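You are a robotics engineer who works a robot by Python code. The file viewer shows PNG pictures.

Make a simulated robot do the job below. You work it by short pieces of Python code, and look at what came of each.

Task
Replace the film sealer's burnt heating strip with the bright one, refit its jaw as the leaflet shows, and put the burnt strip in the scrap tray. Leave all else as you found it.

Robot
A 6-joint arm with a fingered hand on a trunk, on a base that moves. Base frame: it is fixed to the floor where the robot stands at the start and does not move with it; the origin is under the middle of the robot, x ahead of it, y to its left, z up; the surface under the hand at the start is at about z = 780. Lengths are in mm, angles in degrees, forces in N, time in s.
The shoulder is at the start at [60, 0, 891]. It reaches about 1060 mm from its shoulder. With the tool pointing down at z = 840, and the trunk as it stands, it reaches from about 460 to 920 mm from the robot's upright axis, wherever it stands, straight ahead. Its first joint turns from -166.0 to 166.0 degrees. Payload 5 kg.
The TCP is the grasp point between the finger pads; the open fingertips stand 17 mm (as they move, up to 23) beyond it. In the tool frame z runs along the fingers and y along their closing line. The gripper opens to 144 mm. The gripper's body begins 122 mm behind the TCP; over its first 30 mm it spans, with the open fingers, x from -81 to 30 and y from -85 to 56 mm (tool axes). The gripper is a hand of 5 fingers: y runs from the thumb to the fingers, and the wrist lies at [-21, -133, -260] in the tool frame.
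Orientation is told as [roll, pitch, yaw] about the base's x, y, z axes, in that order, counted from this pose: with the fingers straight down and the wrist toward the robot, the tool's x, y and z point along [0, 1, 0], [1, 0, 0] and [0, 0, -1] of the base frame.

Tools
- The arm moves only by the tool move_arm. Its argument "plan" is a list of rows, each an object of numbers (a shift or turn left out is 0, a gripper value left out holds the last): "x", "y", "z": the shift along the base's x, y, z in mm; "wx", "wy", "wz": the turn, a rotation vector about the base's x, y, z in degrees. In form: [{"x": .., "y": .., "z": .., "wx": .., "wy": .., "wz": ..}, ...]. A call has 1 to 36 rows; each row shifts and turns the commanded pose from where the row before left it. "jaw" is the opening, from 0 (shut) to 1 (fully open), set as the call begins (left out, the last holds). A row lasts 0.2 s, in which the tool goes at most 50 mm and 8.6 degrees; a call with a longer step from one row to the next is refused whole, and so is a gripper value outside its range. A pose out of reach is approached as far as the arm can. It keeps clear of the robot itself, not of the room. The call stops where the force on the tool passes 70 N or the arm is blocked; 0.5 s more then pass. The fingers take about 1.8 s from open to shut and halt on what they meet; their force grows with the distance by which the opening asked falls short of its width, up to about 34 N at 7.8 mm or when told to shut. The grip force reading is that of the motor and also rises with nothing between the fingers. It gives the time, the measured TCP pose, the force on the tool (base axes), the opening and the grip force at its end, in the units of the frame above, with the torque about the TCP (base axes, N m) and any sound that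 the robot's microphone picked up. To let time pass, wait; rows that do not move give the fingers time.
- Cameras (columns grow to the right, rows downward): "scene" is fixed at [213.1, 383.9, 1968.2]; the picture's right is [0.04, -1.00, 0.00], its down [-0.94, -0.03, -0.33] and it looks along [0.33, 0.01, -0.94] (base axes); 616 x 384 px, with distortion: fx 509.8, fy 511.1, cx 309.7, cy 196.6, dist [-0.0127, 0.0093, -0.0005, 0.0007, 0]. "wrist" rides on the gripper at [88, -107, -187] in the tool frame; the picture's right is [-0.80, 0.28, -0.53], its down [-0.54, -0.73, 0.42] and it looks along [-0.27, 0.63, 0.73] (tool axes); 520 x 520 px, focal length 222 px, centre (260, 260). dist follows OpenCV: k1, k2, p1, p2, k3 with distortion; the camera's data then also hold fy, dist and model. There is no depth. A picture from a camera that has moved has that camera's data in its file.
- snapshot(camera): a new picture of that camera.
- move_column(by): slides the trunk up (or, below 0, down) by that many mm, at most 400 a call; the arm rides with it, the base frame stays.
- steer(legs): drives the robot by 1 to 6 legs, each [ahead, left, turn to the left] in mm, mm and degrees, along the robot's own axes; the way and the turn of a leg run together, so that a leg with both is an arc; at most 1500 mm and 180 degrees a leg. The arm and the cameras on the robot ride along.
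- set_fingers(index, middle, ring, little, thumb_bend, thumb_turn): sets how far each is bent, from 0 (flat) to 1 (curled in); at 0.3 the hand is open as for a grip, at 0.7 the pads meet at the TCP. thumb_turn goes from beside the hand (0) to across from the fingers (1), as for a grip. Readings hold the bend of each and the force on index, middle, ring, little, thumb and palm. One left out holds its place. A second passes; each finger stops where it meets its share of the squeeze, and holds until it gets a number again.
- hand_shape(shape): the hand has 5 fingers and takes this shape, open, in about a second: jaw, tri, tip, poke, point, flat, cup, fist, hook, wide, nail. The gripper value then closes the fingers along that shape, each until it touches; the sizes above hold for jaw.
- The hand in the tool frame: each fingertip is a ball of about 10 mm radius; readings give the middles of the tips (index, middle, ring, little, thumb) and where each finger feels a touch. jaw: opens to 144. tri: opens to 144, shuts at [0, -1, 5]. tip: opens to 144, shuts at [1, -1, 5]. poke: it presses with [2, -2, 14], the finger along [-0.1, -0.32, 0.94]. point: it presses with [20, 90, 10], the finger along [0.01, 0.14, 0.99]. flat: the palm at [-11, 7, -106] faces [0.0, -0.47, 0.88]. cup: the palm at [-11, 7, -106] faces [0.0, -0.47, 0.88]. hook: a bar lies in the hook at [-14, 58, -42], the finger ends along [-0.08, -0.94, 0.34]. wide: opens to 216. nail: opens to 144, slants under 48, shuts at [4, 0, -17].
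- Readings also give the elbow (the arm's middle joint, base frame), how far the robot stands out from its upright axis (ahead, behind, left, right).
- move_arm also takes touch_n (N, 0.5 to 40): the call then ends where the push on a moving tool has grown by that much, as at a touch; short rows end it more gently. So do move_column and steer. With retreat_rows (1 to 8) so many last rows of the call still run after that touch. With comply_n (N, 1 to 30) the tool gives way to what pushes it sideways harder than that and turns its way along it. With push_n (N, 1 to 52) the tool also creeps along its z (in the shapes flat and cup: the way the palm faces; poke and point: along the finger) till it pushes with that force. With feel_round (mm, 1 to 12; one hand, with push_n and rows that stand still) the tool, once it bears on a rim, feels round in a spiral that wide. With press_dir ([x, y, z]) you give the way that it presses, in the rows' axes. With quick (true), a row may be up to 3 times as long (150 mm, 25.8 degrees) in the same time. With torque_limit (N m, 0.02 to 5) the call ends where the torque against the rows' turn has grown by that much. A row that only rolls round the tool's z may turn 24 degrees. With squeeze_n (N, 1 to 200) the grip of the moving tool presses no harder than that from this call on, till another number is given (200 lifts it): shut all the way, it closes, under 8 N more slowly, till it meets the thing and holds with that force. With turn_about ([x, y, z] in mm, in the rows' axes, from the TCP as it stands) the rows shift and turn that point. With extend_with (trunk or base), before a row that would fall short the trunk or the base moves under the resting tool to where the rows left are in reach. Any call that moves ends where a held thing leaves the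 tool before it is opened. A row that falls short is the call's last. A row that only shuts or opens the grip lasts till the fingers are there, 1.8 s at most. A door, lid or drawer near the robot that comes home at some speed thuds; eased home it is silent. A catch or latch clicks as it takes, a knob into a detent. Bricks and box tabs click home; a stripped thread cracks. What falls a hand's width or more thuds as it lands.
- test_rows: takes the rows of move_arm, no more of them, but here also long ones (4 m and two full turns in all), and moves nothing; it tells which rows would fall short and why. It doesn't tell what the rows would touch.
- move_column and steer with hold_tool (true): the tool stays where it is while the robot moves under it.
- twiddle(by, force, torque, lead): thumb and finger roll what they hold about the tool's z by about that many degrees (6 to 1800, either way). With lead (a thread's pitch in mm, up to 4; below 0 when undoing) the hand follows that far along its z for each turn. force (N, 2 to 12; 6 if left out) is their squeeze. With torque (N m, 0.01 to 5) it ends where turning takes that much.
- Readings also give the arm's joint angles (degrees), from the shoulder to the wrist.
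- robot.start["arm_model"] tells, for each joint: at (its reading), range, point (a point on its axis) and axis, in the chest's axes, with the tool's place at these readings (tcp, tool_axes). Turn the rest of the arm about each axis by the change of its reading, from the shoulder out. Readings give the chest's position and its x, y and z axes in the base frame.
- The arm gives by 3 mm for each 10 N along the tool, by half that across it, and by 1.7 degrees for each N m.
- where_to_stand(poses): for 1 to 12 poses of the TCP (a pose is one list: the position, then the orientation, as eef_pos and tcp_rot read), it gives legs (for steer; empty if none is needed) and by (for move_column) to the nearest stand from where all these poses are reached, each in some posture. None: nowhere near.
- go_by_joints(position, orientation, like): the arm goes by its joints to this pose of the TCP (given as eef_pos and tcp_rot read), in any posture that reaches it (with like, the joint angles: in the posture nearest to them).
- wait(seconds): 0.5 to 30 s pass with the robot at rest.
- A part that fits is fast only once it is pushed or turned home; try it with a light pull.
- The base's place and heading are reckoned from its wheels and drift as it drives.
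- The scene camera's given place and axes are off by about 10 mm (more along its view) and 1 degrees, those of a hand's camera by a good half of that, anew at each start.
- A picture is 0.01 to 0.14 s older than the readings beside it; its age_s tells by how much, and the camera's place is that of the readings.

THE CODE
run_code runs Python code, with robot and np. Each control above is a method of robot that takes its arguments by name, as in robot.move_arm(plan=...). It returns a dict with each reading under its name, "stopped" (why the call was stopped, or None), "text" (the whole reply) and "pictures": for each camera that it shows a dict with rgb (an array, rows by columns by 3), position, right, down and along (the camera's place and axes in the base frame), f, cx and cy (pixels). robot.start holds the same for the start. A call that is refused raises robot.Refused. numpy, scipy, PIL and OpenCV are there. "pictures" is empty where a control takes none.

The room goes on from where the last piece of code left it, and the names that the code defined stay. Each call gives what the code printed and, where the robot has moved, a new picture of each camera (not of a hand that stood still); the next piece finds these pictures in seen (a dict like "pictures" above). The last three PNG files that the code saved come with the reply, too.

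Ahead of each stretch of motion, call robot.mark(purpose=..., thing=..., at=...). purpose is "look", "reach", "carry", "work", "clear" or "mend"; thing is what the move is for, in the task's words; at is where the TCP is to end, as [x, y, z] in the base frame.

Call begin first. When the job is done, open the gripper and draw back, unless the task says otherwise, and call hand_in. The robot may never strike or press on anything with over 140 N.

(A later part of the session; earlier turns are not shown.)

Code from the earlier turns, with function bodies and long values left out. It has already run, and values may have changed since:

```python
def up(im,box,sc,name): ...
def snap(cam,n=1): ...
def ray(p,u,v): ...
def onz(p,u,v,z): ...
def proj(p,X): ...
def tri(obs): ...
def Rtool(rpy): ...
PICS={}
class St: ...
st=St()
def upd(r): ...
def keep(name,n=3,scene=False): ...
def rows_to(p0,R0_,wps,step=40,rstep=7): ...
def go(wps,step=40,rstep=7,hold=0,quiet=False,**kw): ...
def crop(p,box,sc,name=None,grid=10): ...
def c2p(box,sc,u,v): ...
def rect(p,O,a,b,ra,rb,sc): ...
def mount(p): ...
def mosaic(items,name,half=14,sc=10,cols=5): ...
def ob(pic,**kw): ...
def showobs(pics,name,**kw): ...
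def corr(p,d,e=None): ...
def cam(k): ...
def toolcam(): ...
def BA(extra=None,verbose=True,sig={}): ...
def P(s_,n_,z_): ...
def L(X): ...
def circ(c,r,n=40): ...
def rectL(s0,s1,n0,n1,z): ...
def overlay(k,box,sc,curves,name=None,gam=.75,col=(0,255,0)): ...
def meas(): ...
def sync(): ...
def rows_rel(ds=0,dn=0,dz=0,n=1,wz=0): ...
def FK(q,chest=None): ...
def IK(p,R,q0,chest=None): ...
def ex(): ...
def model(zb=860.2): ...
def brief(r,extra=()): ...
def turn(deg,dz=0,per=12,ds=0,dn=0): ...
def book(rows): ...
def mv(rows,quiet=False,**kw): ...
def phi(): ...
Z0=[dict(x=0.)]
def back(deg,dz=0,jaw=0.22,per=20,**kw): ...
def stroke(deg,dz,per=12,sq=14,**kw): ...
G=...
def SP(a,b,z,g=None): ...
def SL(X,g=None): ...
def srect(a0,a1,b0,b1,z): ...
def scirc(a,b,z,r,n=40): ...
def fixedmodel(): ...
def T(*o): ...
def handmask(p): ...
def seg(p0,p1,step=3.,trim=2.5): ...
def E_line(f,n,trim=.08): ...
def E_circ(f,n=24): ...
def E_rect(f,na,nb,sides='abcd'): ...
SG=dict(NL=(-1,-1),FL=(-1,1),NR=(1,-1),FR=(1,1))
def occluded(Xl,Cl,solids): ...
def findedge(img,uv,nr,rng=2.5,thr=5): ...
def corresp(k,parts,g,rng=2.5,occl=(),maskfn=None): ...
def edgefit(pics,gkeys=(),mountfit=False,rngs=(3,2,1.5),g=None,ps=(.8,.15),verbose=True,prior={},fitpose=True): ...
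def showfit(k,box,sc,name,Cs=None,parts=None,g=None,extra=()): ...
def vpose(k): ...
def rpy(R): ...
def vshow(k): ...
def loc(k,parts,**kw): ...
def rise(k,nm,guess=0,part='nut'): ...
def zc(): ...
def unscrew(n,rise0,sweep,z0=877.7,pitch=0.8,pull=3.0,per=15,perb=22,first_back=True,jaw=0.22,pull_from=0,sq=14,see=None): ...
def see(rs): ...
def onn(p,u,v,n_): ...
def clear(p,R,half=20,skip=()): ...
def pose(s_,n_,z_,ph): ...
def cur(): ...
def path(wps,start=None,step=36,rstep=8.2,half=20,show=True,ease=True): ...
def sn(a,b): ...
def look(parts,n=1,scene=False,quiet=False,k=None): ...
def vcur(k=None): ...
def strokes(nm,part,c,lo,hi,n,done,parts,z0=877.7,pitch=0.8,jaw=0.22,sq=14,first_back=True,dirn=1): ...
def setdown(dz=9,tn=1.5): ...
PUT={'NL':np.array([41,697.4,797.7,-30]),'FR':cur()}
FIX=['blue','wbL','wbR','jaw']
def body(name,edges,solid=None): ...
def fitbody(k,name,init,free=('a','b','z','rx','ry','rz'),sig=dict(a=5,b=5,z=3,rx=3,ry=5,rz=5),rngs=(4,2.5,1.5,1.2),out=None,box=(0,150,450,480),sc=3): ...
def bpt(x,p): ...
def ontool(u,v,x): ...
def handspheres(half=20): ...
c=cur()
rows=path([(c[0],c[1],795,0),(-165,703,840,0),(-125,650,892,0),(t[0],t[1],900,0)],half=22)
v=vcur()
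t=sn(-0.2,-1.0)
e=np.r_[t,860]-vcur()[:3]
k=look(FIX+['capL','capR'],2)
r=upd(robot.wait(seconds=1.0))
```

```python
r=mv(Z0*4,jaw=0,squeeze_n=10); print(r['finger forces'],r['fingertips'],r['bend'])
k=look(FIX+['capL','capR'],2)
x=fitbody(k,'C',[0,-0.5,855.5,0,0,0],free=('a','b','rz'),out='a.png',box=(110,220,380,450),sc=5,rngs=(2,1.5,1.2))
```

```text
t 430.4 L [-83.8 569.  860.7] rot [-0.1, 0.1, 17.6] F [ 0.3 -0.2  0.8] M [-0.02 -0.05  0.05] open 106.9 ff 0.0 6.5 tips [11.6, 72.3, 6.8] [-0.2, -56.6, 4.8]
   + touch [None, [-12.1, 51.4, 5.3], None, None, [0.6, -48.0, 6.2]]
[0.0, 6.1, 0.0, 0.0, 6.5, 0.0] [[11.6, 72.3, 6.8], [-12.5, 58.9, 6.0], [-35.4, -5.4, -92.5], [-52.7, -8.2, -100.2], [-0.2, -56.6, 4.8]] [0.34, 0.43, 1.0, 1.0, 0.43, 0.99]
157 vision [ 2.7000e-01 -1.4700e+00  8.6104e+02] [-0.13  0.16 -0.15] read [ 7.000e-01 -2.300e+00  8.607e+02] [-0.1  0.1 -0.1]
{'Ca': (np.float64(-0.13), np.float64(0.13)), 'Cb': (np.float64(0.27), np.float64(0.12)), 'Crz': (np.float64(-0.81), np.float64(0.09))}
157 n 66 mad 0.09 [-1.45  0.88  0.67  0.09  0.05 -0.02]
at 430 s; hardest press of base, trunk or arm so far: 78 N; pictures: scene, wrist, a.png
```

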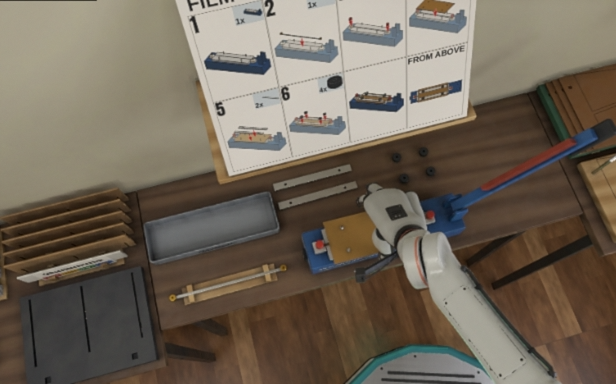

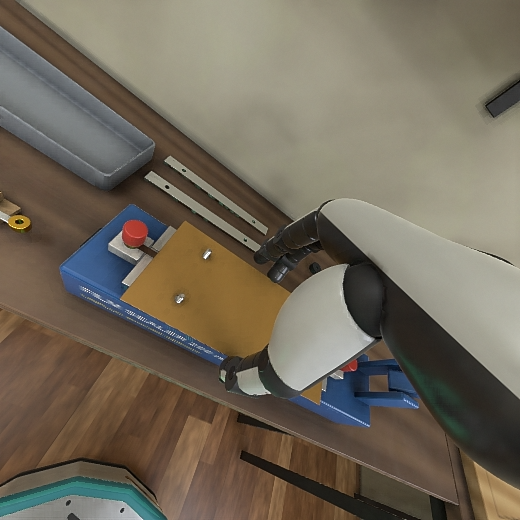

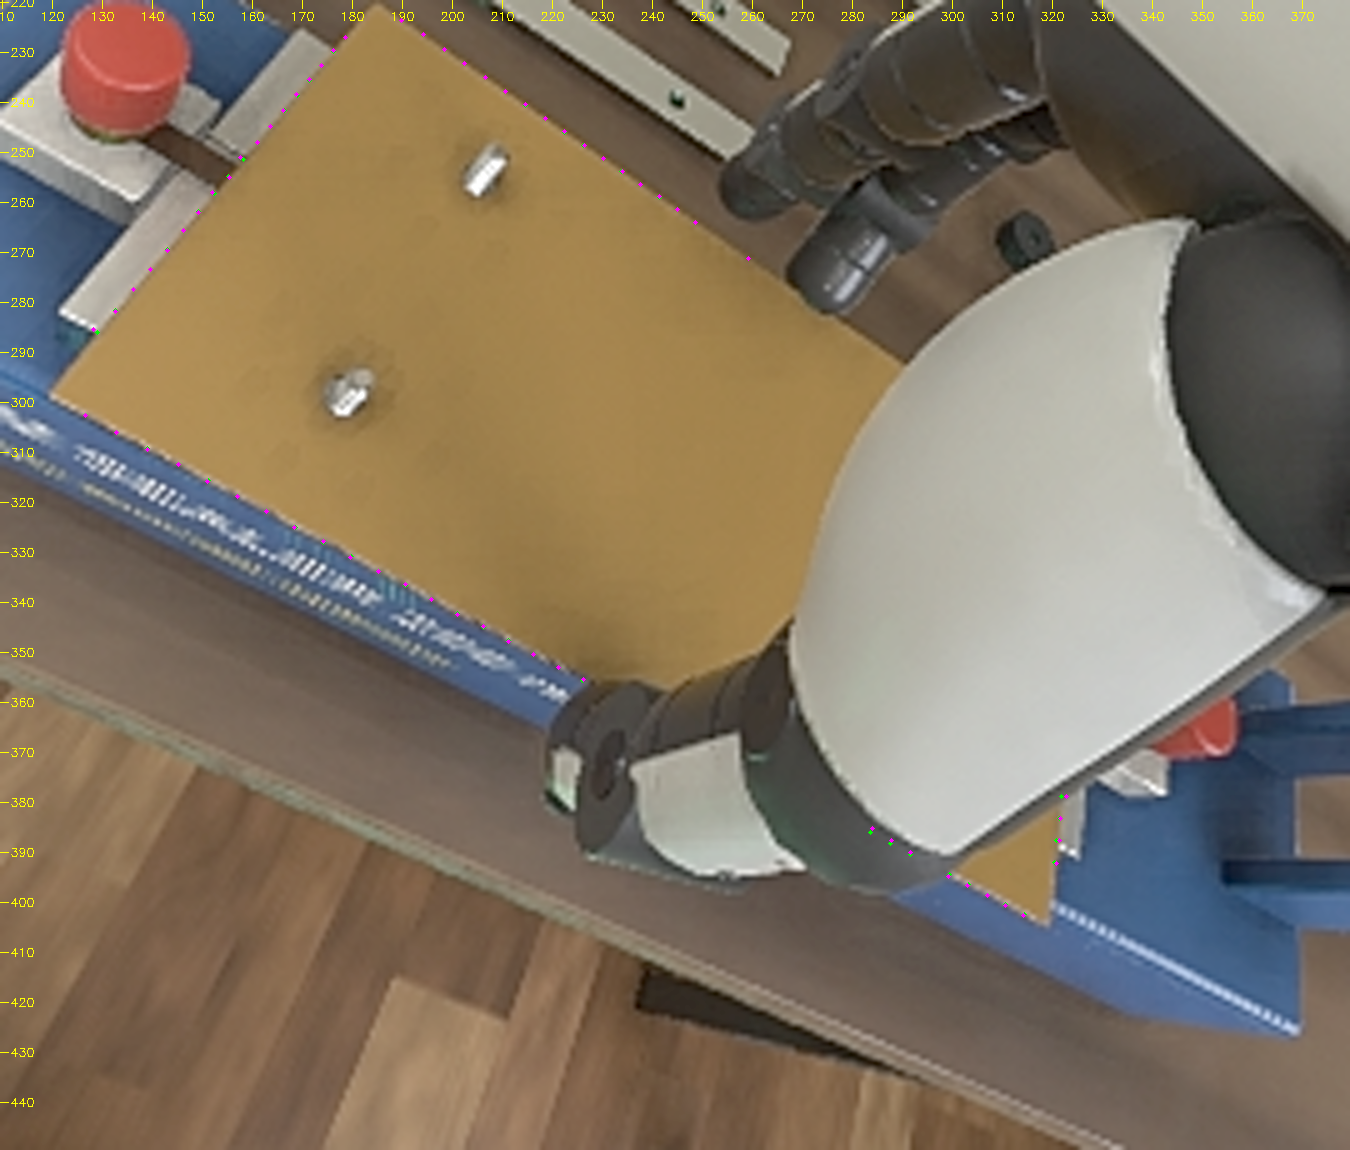

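```python
r=upd(robot.set_fingers(index=0.48)); brief(r); print(r['finger forces'],r['fingertips'],r['bend'],r['shape'])
k=look(FIX+['capL','capR'],2)
x=fitbody(k,'C',[0,-0.5,855.5,0,0,0],free=('a','b','rz'),out='a.png',box=(110,220,380,450),sc=5,rngs=(2,1.5,1.2))
```

```text
t 431.3 L [-83.8 569.  860.7] rot [-0.1, 0.1, 17.6] F [-0.1 -0.4  0.9] M [-0.01  0.    0.04] open 116.5 ff 0.0 6.9 tips [9.0, 73.1, 7.4] [-0.2, -56.6, 4.8]
   + touch [None, [-11.5, 51.3, 6.2], None, None, [-0.4, -48.6, 5.6]]
[0.0, 6.5, 0.0, 0.0, 6.9, 0.0] [[9.0, 73.1, 7.4], [-12.5, 58.9, 6.0], [-34.8, -5.9, -92.8], [-52.7, -8.2, -100.2], [-0.2, -56.6, 4.8]] [0.33, 0.43, 1.0, 1.0, 0.43, 0.99] fingers
158 vision [ 2.6000e-01 -1.3800e+00  8.6103e+02] [-0.13  0.16 -0.14] read [ 7.000e-01 -2.300e+00  8.607e+02] [-0.1  0.1 -0.1]
{'Ca': (np.float64(-0.14), np.float64(0.14)), 'Cb': (np.float64(0.29), np.float64(0.12)), 'Crz': (np.float64(-0.81), np.float64(0.1))}
158 n 70 mad 0.11 [-1.48  0.89  0.56  0.09  0.05 -0.03]
at 431 s; hardest press of base, trunk or arm so far: 78 N; pictures: scene, wrist, a.png
```

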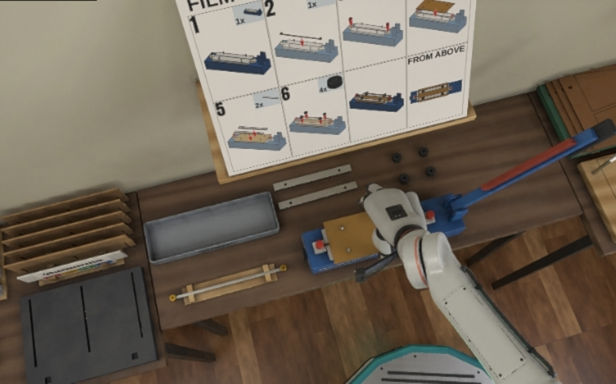

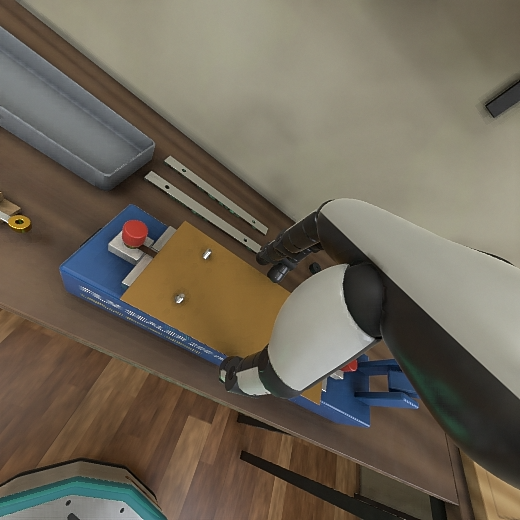

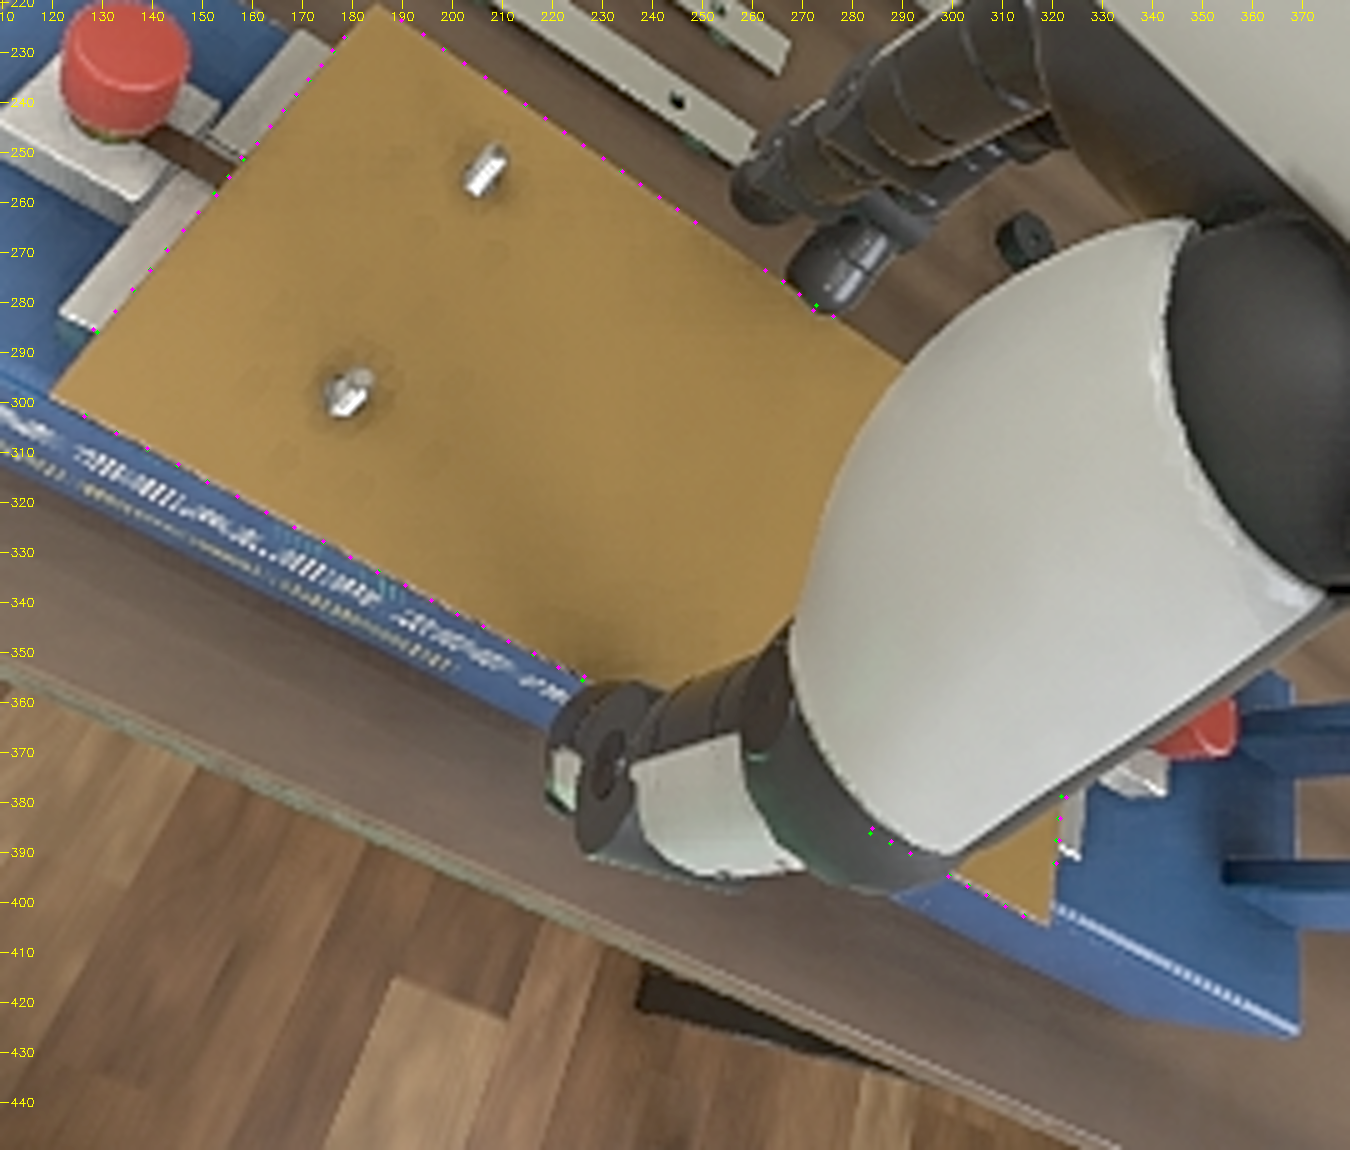

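```python
r=upd(robot.set_fingers(index=0.6)); brief(r); print(r['finger forces'],r['fingertips'],r['bend'],r['shape']); print(r['text'])
```

```text
t 432.3 L [-83.8 569.2 860.8] rot [-0.1, 0.1, 17.6] F [ 0.3 -0.2  1.1] M [-0.02 -0.02  0.03] open 102.8 ff 2.7 7.8 tips [10.2, 58.8, 10.2] [0.9, -57.8, 4.6]
   + touch [[10.6, 51.9, 7.0], [-11.9, 50.7, 6.4], None, None, [-0.1, -48.8, 6.2]]
[2.7, 5.8, 0.0, 0.1, 7.8, 0.1] [[10.2, 58.8, 10.2], [-12.1, 58.9, 5.6], [-34.8, -5.9, -92.8], [-52.7, -8.2, -100.2], [0.9, -57.8, 4.6]] [0.4, 0.43, 1.0, 1.0, 0.43, 0.99] fingers
t: 432.3
eef_pos: [517.7, 251.1, 860.8]
tcp_rot: [-0.1, 0.1, 17.6]
wrist_force: [1.2, 0.0, 1.3]
mean force: [-0.07, -0.32, 1.06]
moment: [-0.02, 0.01, 0.03]
opening: 102.8
finger_force: 8.0
shape: fingers
bend: [0.4, 0.43, 1.0, 1.0, 0.43, 0.99]
finger forces: [2.7, 5.8, 0.0, 0.1, 7.8, 0.1]
fingertips: [[10.2, 58.8, 10.2], [-12.1, 58.9, 5.6], [-34.8, -5.9, -92.8], [-52.7, -8.2, -100.2], [0.9, -57.8, 4.6]]
touch: [[10.6, 51.9, 7.0], [-11.9, 50.7, 6.4], -, -, [-0.1, -48.8, 6.2]]
joint angles: [-29.6, -7.2, 0.0, 120.3, -23.5, 36.4, 12.3]
elbow: [56.0, -4.2, 1249.7]
trunk travel left (down, up): [-300.0, 290.0]
robot x, y, heading: [-2.8, -1.6, -0.1]
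stands out: [621.0, 319.0, 319.0, 319.0]
chest position: [1.3, 0.8, 889.6]
chest axes: [[1.0, -0.0011, -0.0005], [0.0011, 1.0, -0.0009], [0.0005, 0.0009, 1.0]]
hardest press of base, trunk or arm so far: 78 N
stops so far: 1
at 432 s; hardest press of base, trunk or arm so far: 78 N; pictures: scene, wrist
```

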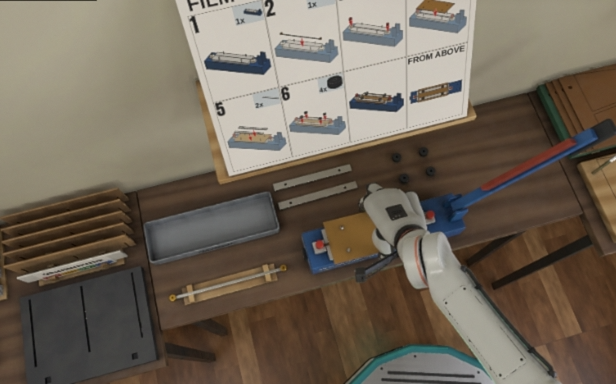

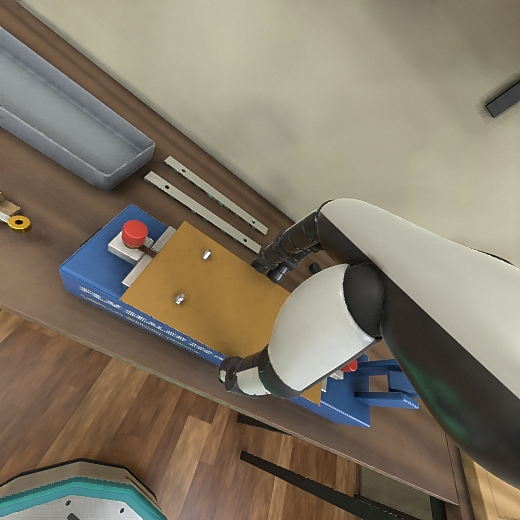

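```python
robot.mark(purpose='carry',thing='cover sheet',at=P(76,725,802).round().tolist())
r=mv(rows_rel(0,0.4,6,2)+rows_rel(0,0,24,4),touch_n=5); print(r['finger forces'])
st.r['shape']='tri'
k=look(FIX+['capL','capR'],2)
G['chR']=3.6
body('C',E_rect(lambda g:(-g['covA'],g['covA'],-g['covB'],g['covB'],0),40,18)+[E_circ(lambda g,sa=sa,sb=sb:(70*sa,27*sb,0,g['chR']),12) for sa,sb in SG.values()])
h=vcur()[2]-861
x=fitbody(k,'C',[0,0.3,855.5+h,0,0,-0.5],out='a.png',box=(110,210,380,450),sc=5,rngs=(3,2,1.5,1.2))
```

```text
t 433.8 L [-83.  571.7 875.4] rot [-0.3, 0.1, 17.4] F [-0.   0.5  0.6] M [ 0.01 -0.01  0.  ] open 86.2 ff 0.0 0.1 tips [10.4, 52.6, 10.0] [-0.5, -47.2, 5.4]
   STOP stopped in row 5: the held thing left the tool; the commanded pose is now the measured one
[0.0, 0.1, 0.1, 0.1, 0.1, 0.0]
159 vision [ 9.0000e-02 -3.0000e-02  8.7604e+02] [-0.15  0.09 -0.24] read [1.500e+00 4.000e-01 8.754e+02] [-0.3  0.1 -0.3]
{'Ca': (np.float64(1.71), np.float64(0.12)), 'Cb': (np.float64(-0.65), np.float64(0.45)), 'Cz': (np.float64(871.6), np.float64(0.64)), 'Crx': (np.float64(-0.96), np.float64(0.91)), 'Cry': (np.float64(2.39), np.float64(0.46)), 'Crz': (np.float64(0.31), np.float64(0.21))}
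159 n 41 mad 0.15 [-0.92 -1.    0.14  0.06  0.09 -0.02]
at 434 s; hardest press of base, trunk or arm so far: 78 N; pictures: scene, wrist, a.png
```

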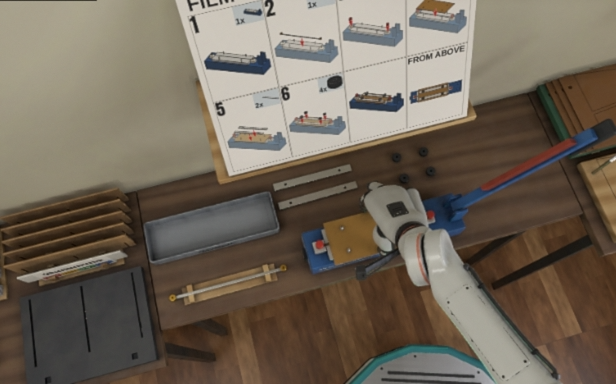

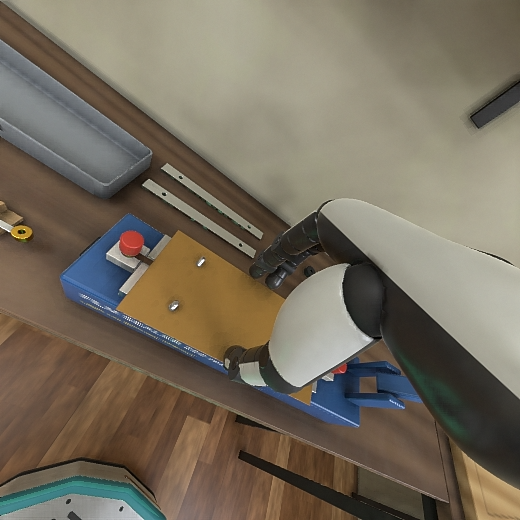

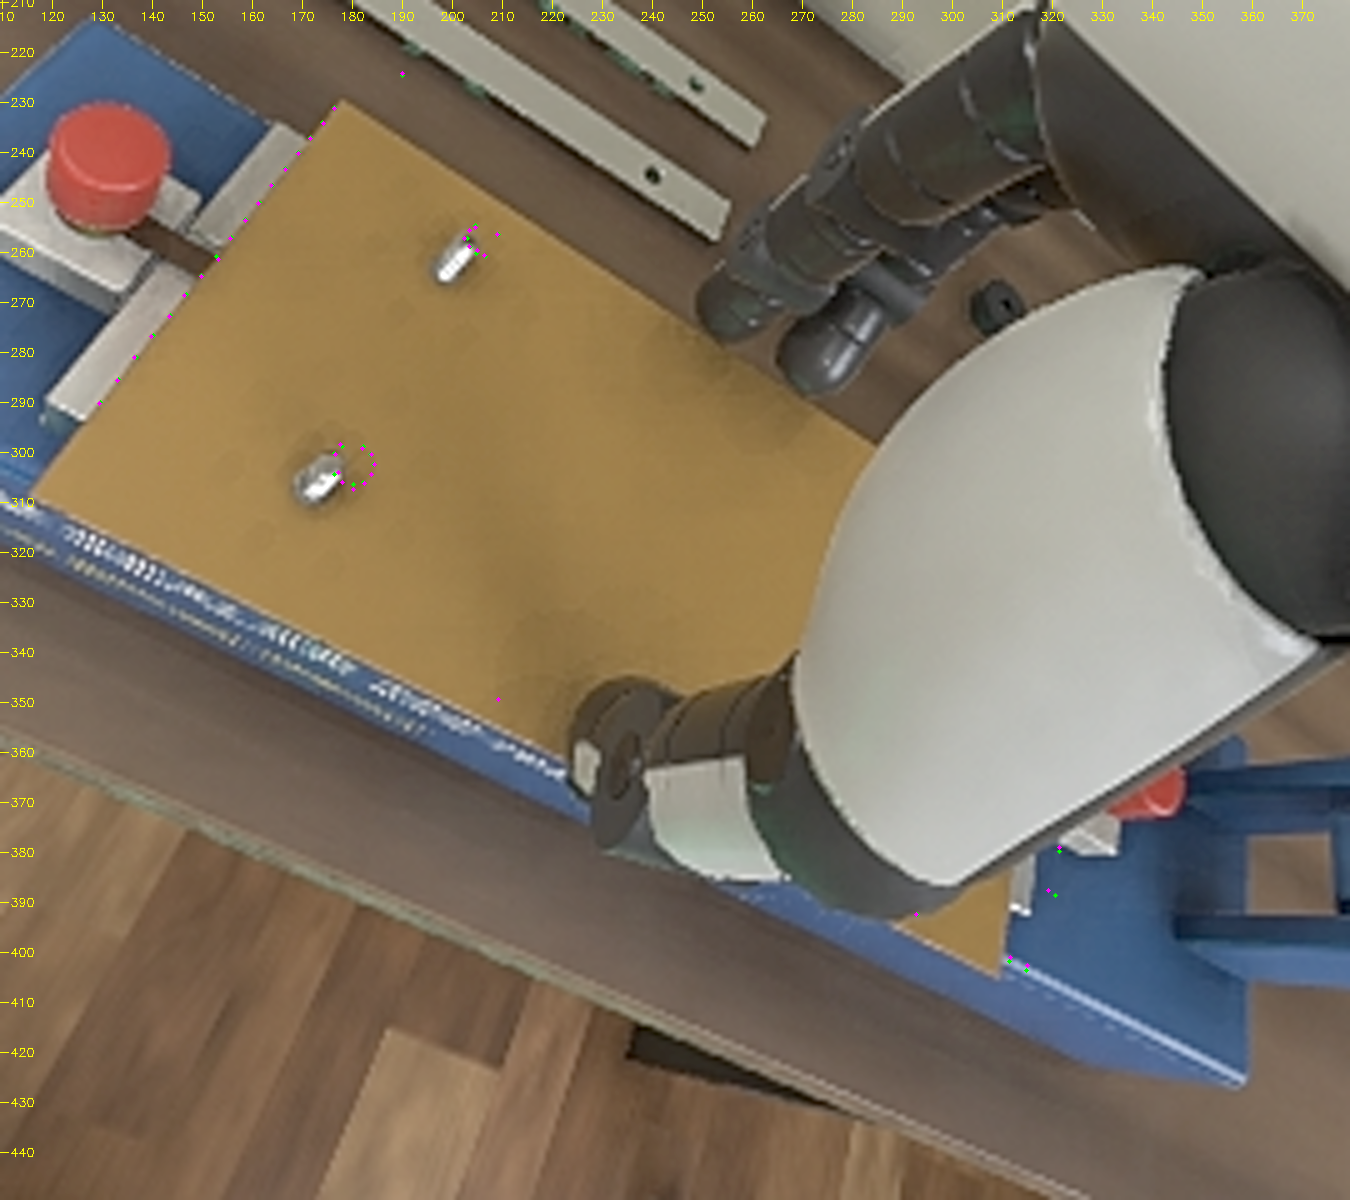

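```python
x=fitbody(k,'C',[0,0,855.5,0,0,0],free=('a','b','rz'),rngs=(3,2,1.5,1.2))
robot.mark(purpose='mend',thing='cover sheet',at=SP(0,0,858).round().tolist())
v=vcur();t=sn(x[0],x[1])
r=mv(Z0+path([(t[0],t[1],857.8,0)],start=v,step=8,show=False)+Z0*2,jaw=0.77); print(r['shape'],r['fingertips'],r['bend'],r['finger forces'])
k=look(FIX+['capL','capR'],1)
crop(PICS[k],(190,200,330,410),6,'a.png');
```

```text
{'Ca': (np.float64(-0.34), np.float64(0.12)), 'Cb': (np.float64(-0.91), np.float64(0.12)), 'Crz': (np.float64(-0.08), np.float64(0.09))}
159 n 82 mad 0.12 [-0.92 -1.    0.14  0.06  0.09 -0.02]
t 435.6 L [-82.6 571.1 858. ] rot [-0.3, 0.1, 17.4] F [ 0.  -0.2 -0. ] M [-0.02  0.03 -0.03] open 109.8 ff 0.0 0.0 tips [13.3, 66.7, 5.6] [0.3, -67.0, 3.5]
tri [[13.3, 66.7, 5.6], [-11.3, 65.2, 5.4], [-34.7, -9.8, -79.2], [-51.7, -11.8, -87.7], [0.3, -67.0, 3.5]] [0.39, 0.39, 0.95, 0.96, 0.4, 0.99] [0.0, 0.0, 0.1, 0.0, 0.0, 0.0]
160 vision [-4.3000e-01 -1.1400e+00  8.5822e+02] [-0.09  0.08 -0.21] read [ 1.90e+00 -3.00e-01  8.58e+02] [-0.3  0.1 -0.3]
at 436 s; hardest press of base, trunk or arm so far: 78 N; pictures: scene, wrist, a.png
```

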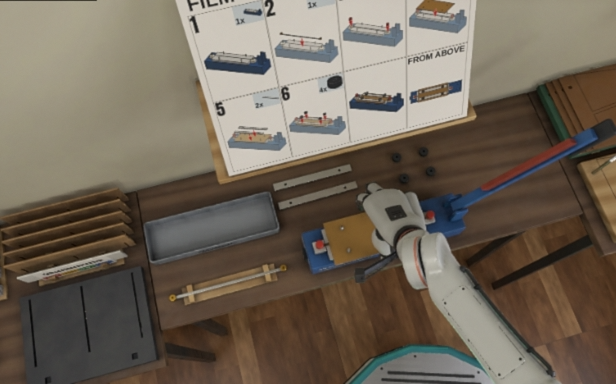

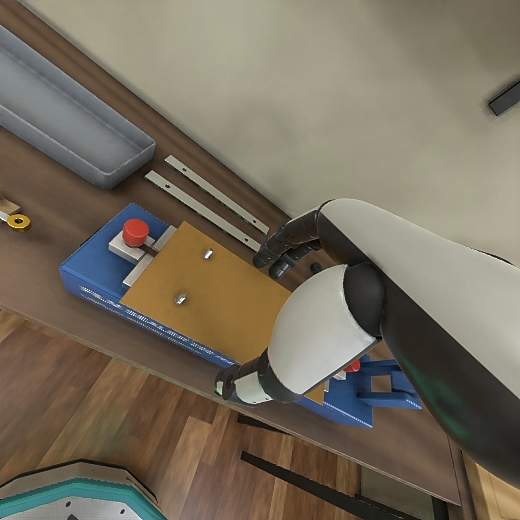

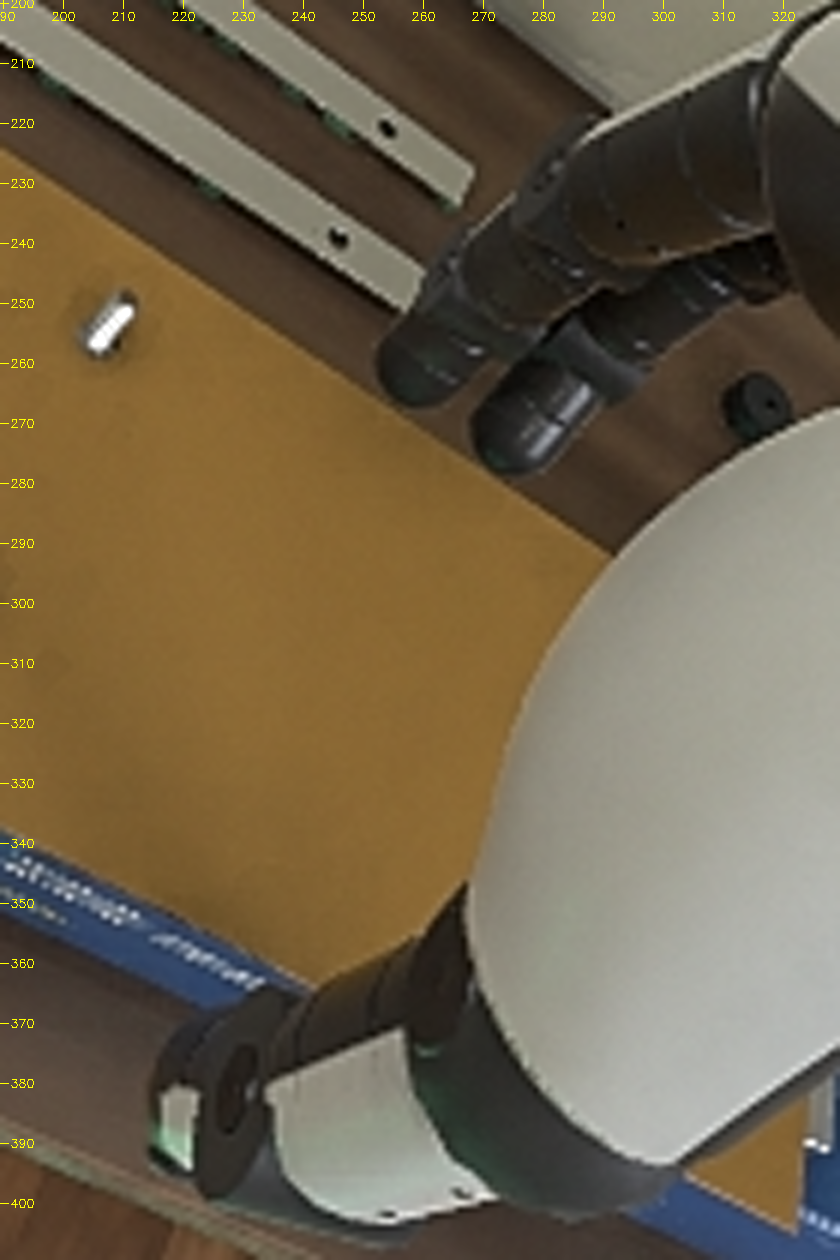

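```python
r=mv(Z0*6,jaw=0.62,squeeze_n=9); print(r['shape'],r['fingertips'],r['bend'],r['finger forces'])
k=look(FIX+['capL','capR'],1)
x=fitbody(k,'C',[0,-0.5,855.5,0,0,0],out='a.png',box=(110,210,380,450),sc=5,rngs=(3,2,1.5,1.2))
```

```text
t 437.9 L [-83.9 569.2 857.7] rot [-0.3, 0.1, 17.4] F [ 0.  -1.1 -0.1] M [ 0.03  0.01 -0.03] open 86.5 ff 0.6 2.7 tips [12.6, 53.8, 5.3] [0.6, -57.7, 3.7]
   + touch [[13.3, 51.1, -13.9], None, None, None, [-1.0, -47.4, 3.7]]
tri [[12.6, 53.8, 5.3], [-12.6, 51.9, 5.5], [-35.6, -9.6, -82.7], [-50.3, -10.7, -91.7], [0.6, -57.7, 3.7]] [0.46, 0.47, 0.97, 0.98, 0.46, 0.99] [0.6, 0.0, 0.0, 0.0, 2.7, 0.0]
161 vision [-3.8000e-01 -1.7900e+00  8.5744e+02] [-0.17  0.02 -0.25] read [ 6.000e-01 -2.200e+00  8.577e+02] [-0.3  0.1 -0.3]
{'Ca': (np.float64(-0.44), np.float64(0.14)), 'Cb': (np.float64(-0.05), np.float64(0.34)), 'Cz': (np.float64(858.56), np.float64(0.58)), 'Crx': (np.float64(-1.32), np.float64(0.93)), 'Cry': (np.float64(0.9), np.float64(0.51)), 'Crz': (np.float64(0.3), np.float64(0.16))}
161 n 63 mad 0.17 [-0.17 -0.91 -0.27  0.06  0.02  0.05]
at 438 s; hardest press of base, trunk or arm so far: 78 N; pictures: scene, wrist, a.png
```

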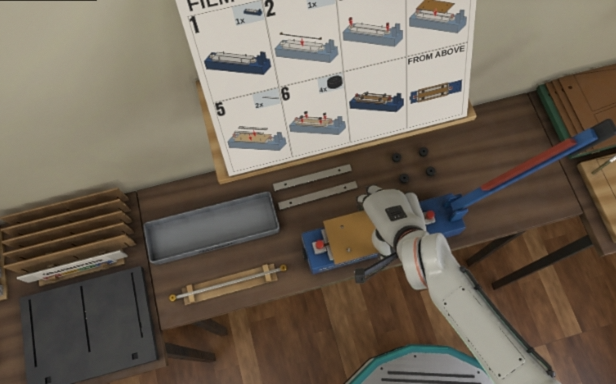

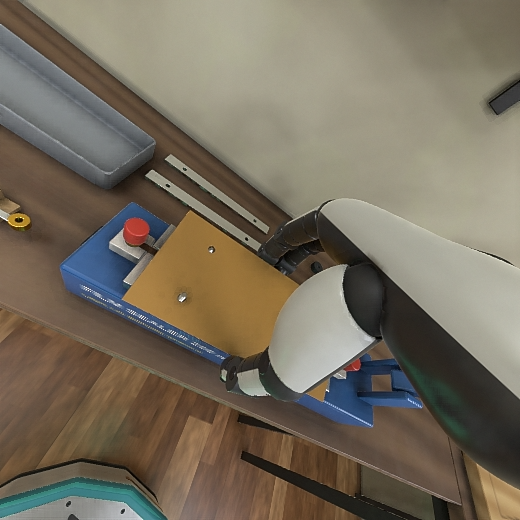

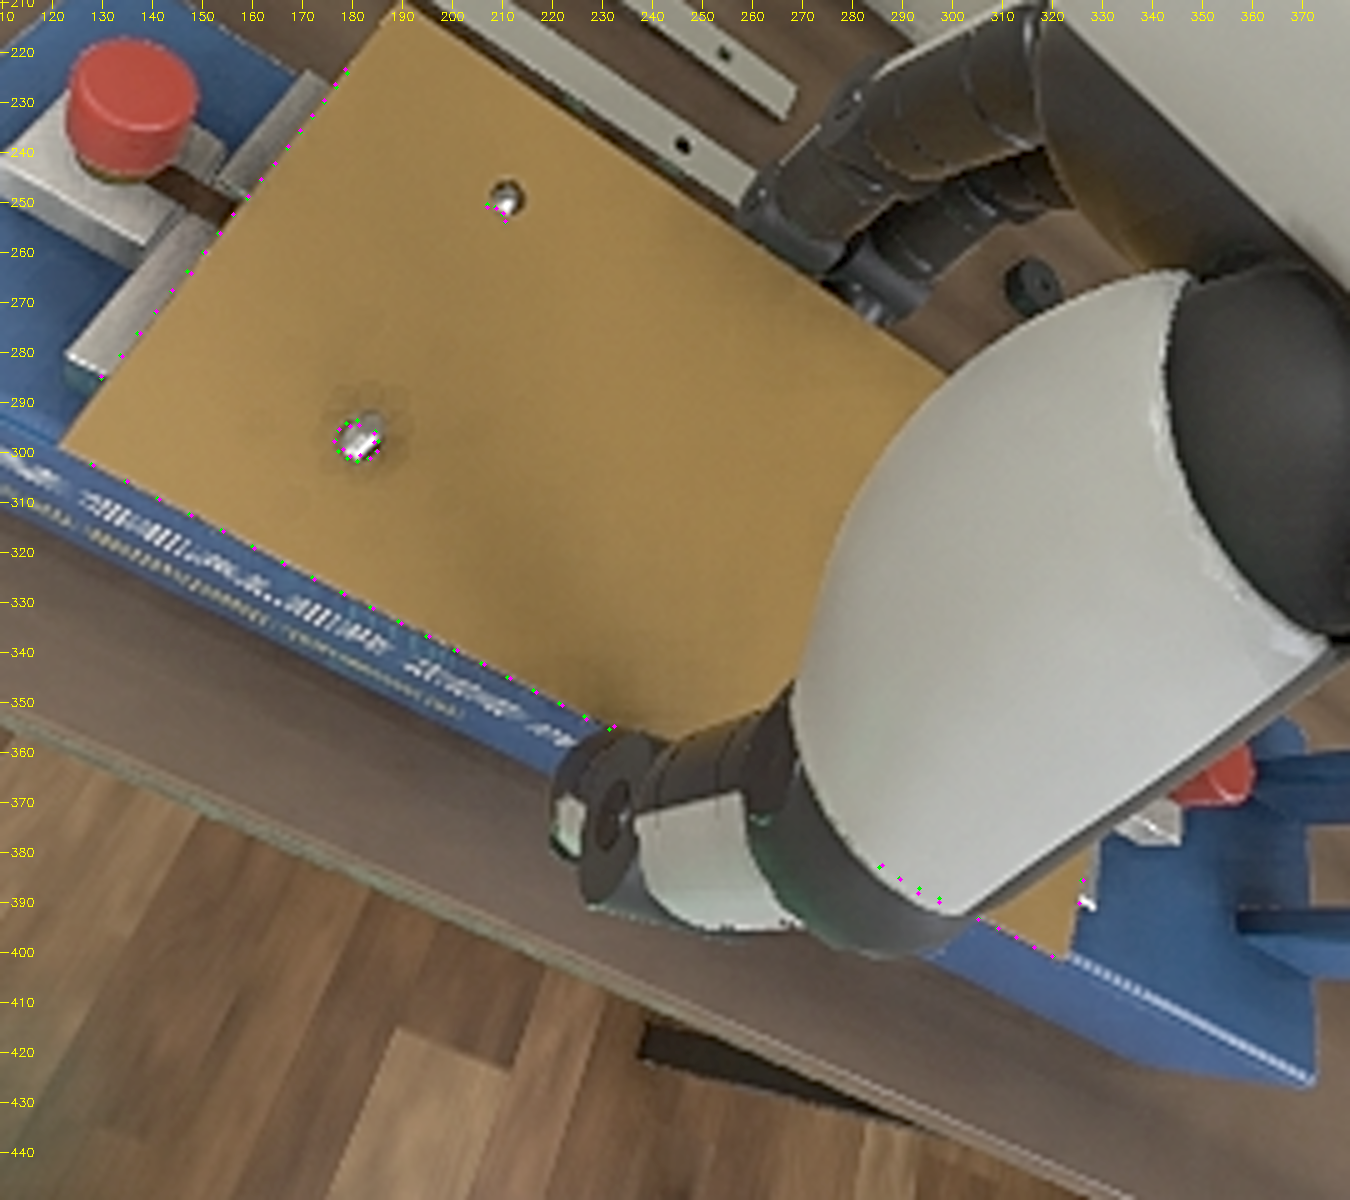

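```python
r=mv(rows_rel(0,0.6,-4.5,3)+Z0*3); print(r['fingertips'],r['finger forces'])
k=look(FIX+['capL','capR'],1)
x=fitbody(k,'C',[0,0,860,8,0,0],out='a.png',box=(110,190,380,450),sc=5,rngs=(4,3,2,1.5,1.2),sig=dict(a=5,b=5,z=6,rx=8,ry=5,rz=5))
```

```text
t 439.3 L [-84.1 568.7 854.8] rot [-0.3, 0.1, 17.4] F [ 0.  -2.1  0.4] M [-0.05  0.03 -0.02] open 87.1 ff 0.2 2.1 tips [12.3, 54.1, 4.9] [0.6, -57.7, 3.7]
   + touch [None, None, None, None, [0.6, -46.8, 2.1]]
[[12.3, 54.1, 4.9], [-12.6, 51.9, 5.5], [-34.4, -9.4, -80.6], [-50.9, -11.7, -89.8], [0.6, -57.7, 3.7]] [0.2, 0.0, 0.0, 0.0, 2.1, 0.1]
162 vision [-3.400e-01 -1.730e+00  8.544e+02] [-0.13  0.2  -0.22] read [ 4.000e-01 -2.600e+00  8.548e+02] [-0.3  0.1 -0.3]
{'Ca': (np.float64(-0.16), np.float64(0.13)), 'Cb': (np.float64(0.7), np.float64(0.2)), 'Cz': (np.float64(862.33), np.float64(0.39)), 'Crx': (np.float64(11.52), np.float64(0.78)), 'Cry': (np.float64(-0.92), np.float64(0.42)), 'Crz': (np.float64(-0.33), np.float64(0.16))}
162 n 90 mad 0.17 [ 0.41  0.35  0.71  0.08  0.05 -0.03]
at 439 s; hardest press of base, trunk or arm so far: 78 N; pictures: scene, wrist, a.png
```

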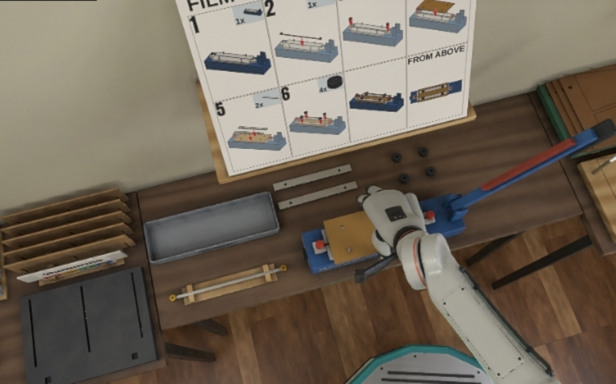

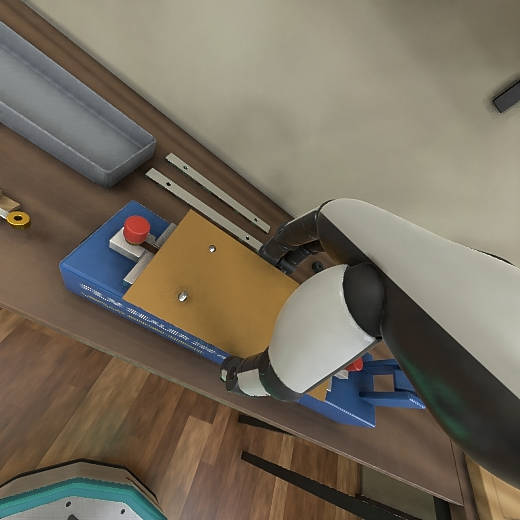

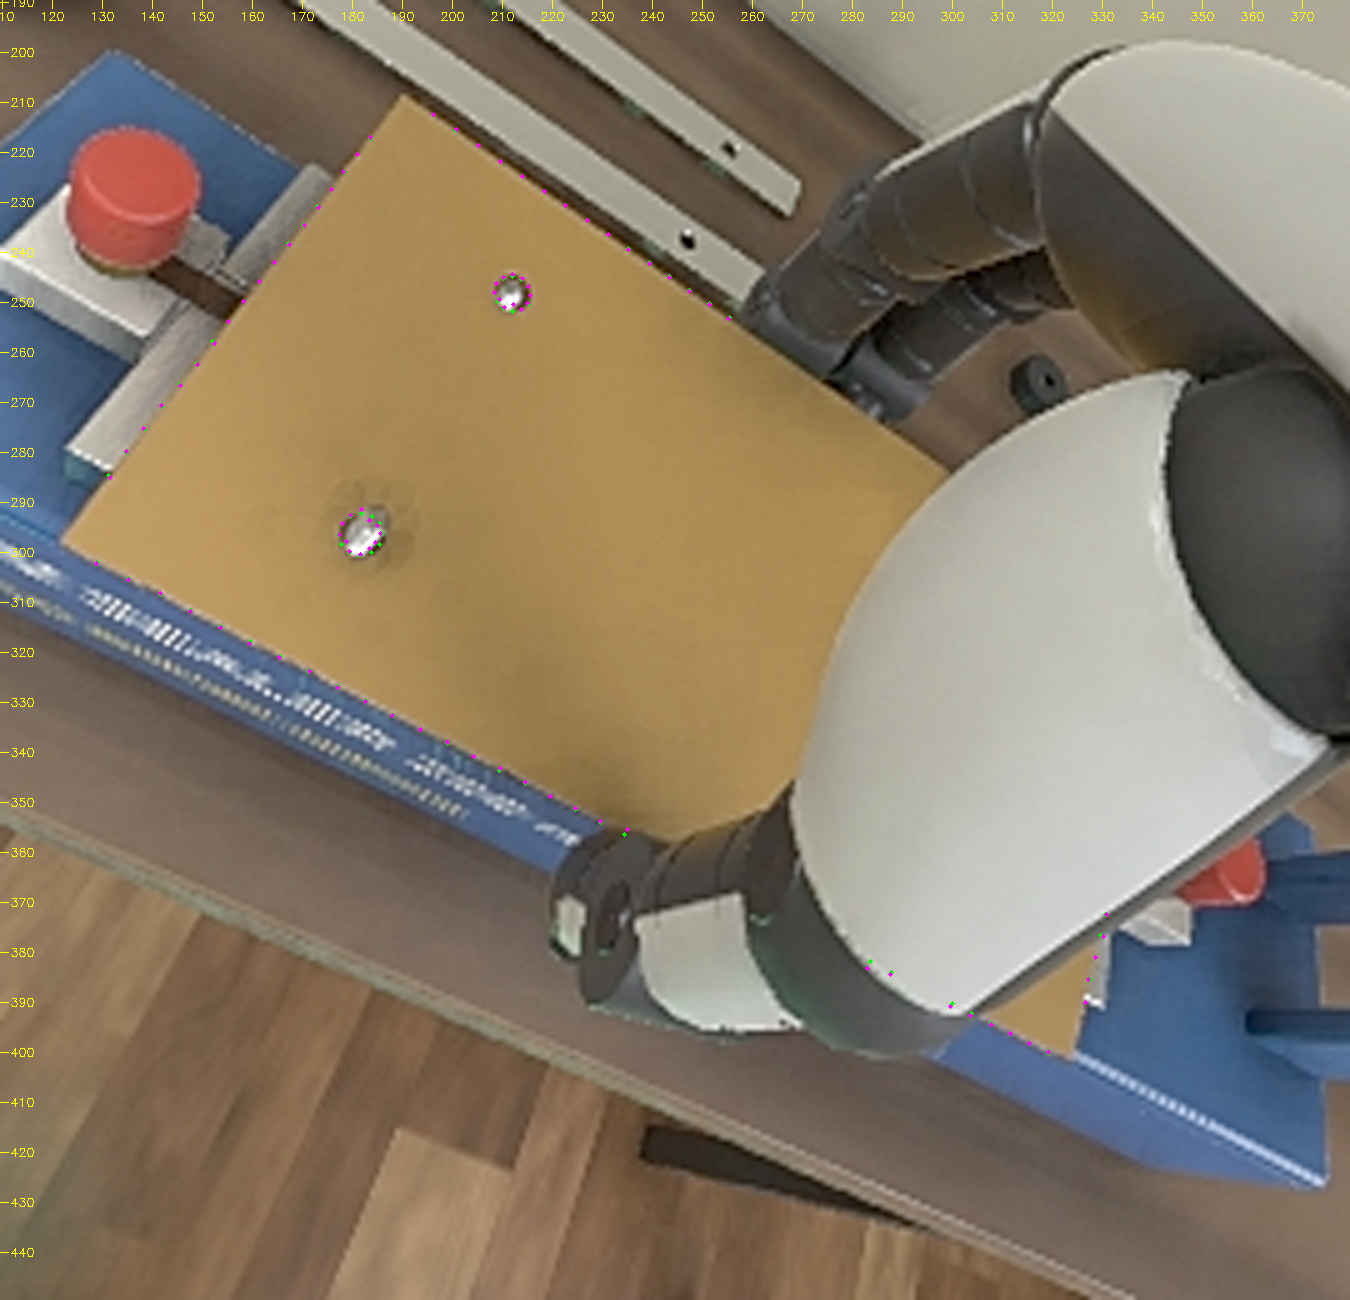

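```python
Tc=toolcam()
for q,uv in (('160',(229.2,380.5)),('158',(231.0,373)),('162',(232.3,372.3)),('154',(225,386))):
    print(q,PICS[q]['tips'][4],proj(Tc,PICS[q]['tips'][4]).round(1),[ontool(*uv,x) for x in(9,12,15)])
for q,uv in (('160',(264,243)),('162',(262,251))):
    print(q,PICS[q]['tips'][0],proj(Tc,PICS[q]['tips'][0]).round(1),[ontool(*uv,x) for x in(18,21,24)])
mosaic([(q,PICS[q],235,375) for q in('160','158','162')]+[(q,PICS[q],272,255) for q in('160','158','162')],'a.png',half=26,sc=9,cols=3)
```

```text
160 [  0.3 -67.    3.5] [[227.3 381.4]] [array([  9., -70., -19.]), array([ 12., -71., -26.]), array([ 15., -73., -33.])]
158 [ -0.2 -56.6   4.8] [[231.5 369.1]] [array([  9., -65., -18.]), array([ 12., -66., -24.]), array([ 15., -68., -31.])]
162 [  0.6 -57.7   3.7] [[230.9 369.9]] [array([  9., -64., -20.]), array([ 12., -66., -26.]), array([ 15., -67., -33.])]
154 [  1.2 -82.1   2.4] [[219.8 401.2]] [array([  9., -74., -15.]), array([ 12., -75., -22.]), array([ 15., -76., -29.])]
160 [13.3 66.7  5.6] [[258.8 259.8]] [array([18., 87., -2.]), array([ 21.,  79., -11.]), array([ 24.,  71., -19.])]
162 [12.3 54.1  4.9] [[256.8 267.7]] [array([18., 71., -6.]), array([ 21.,  63., -14.]), array([ 24.,  55., -23.])]
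at 439 s; hardest press of base, trunk or arm so far: 78 N; pictures: a.png
```

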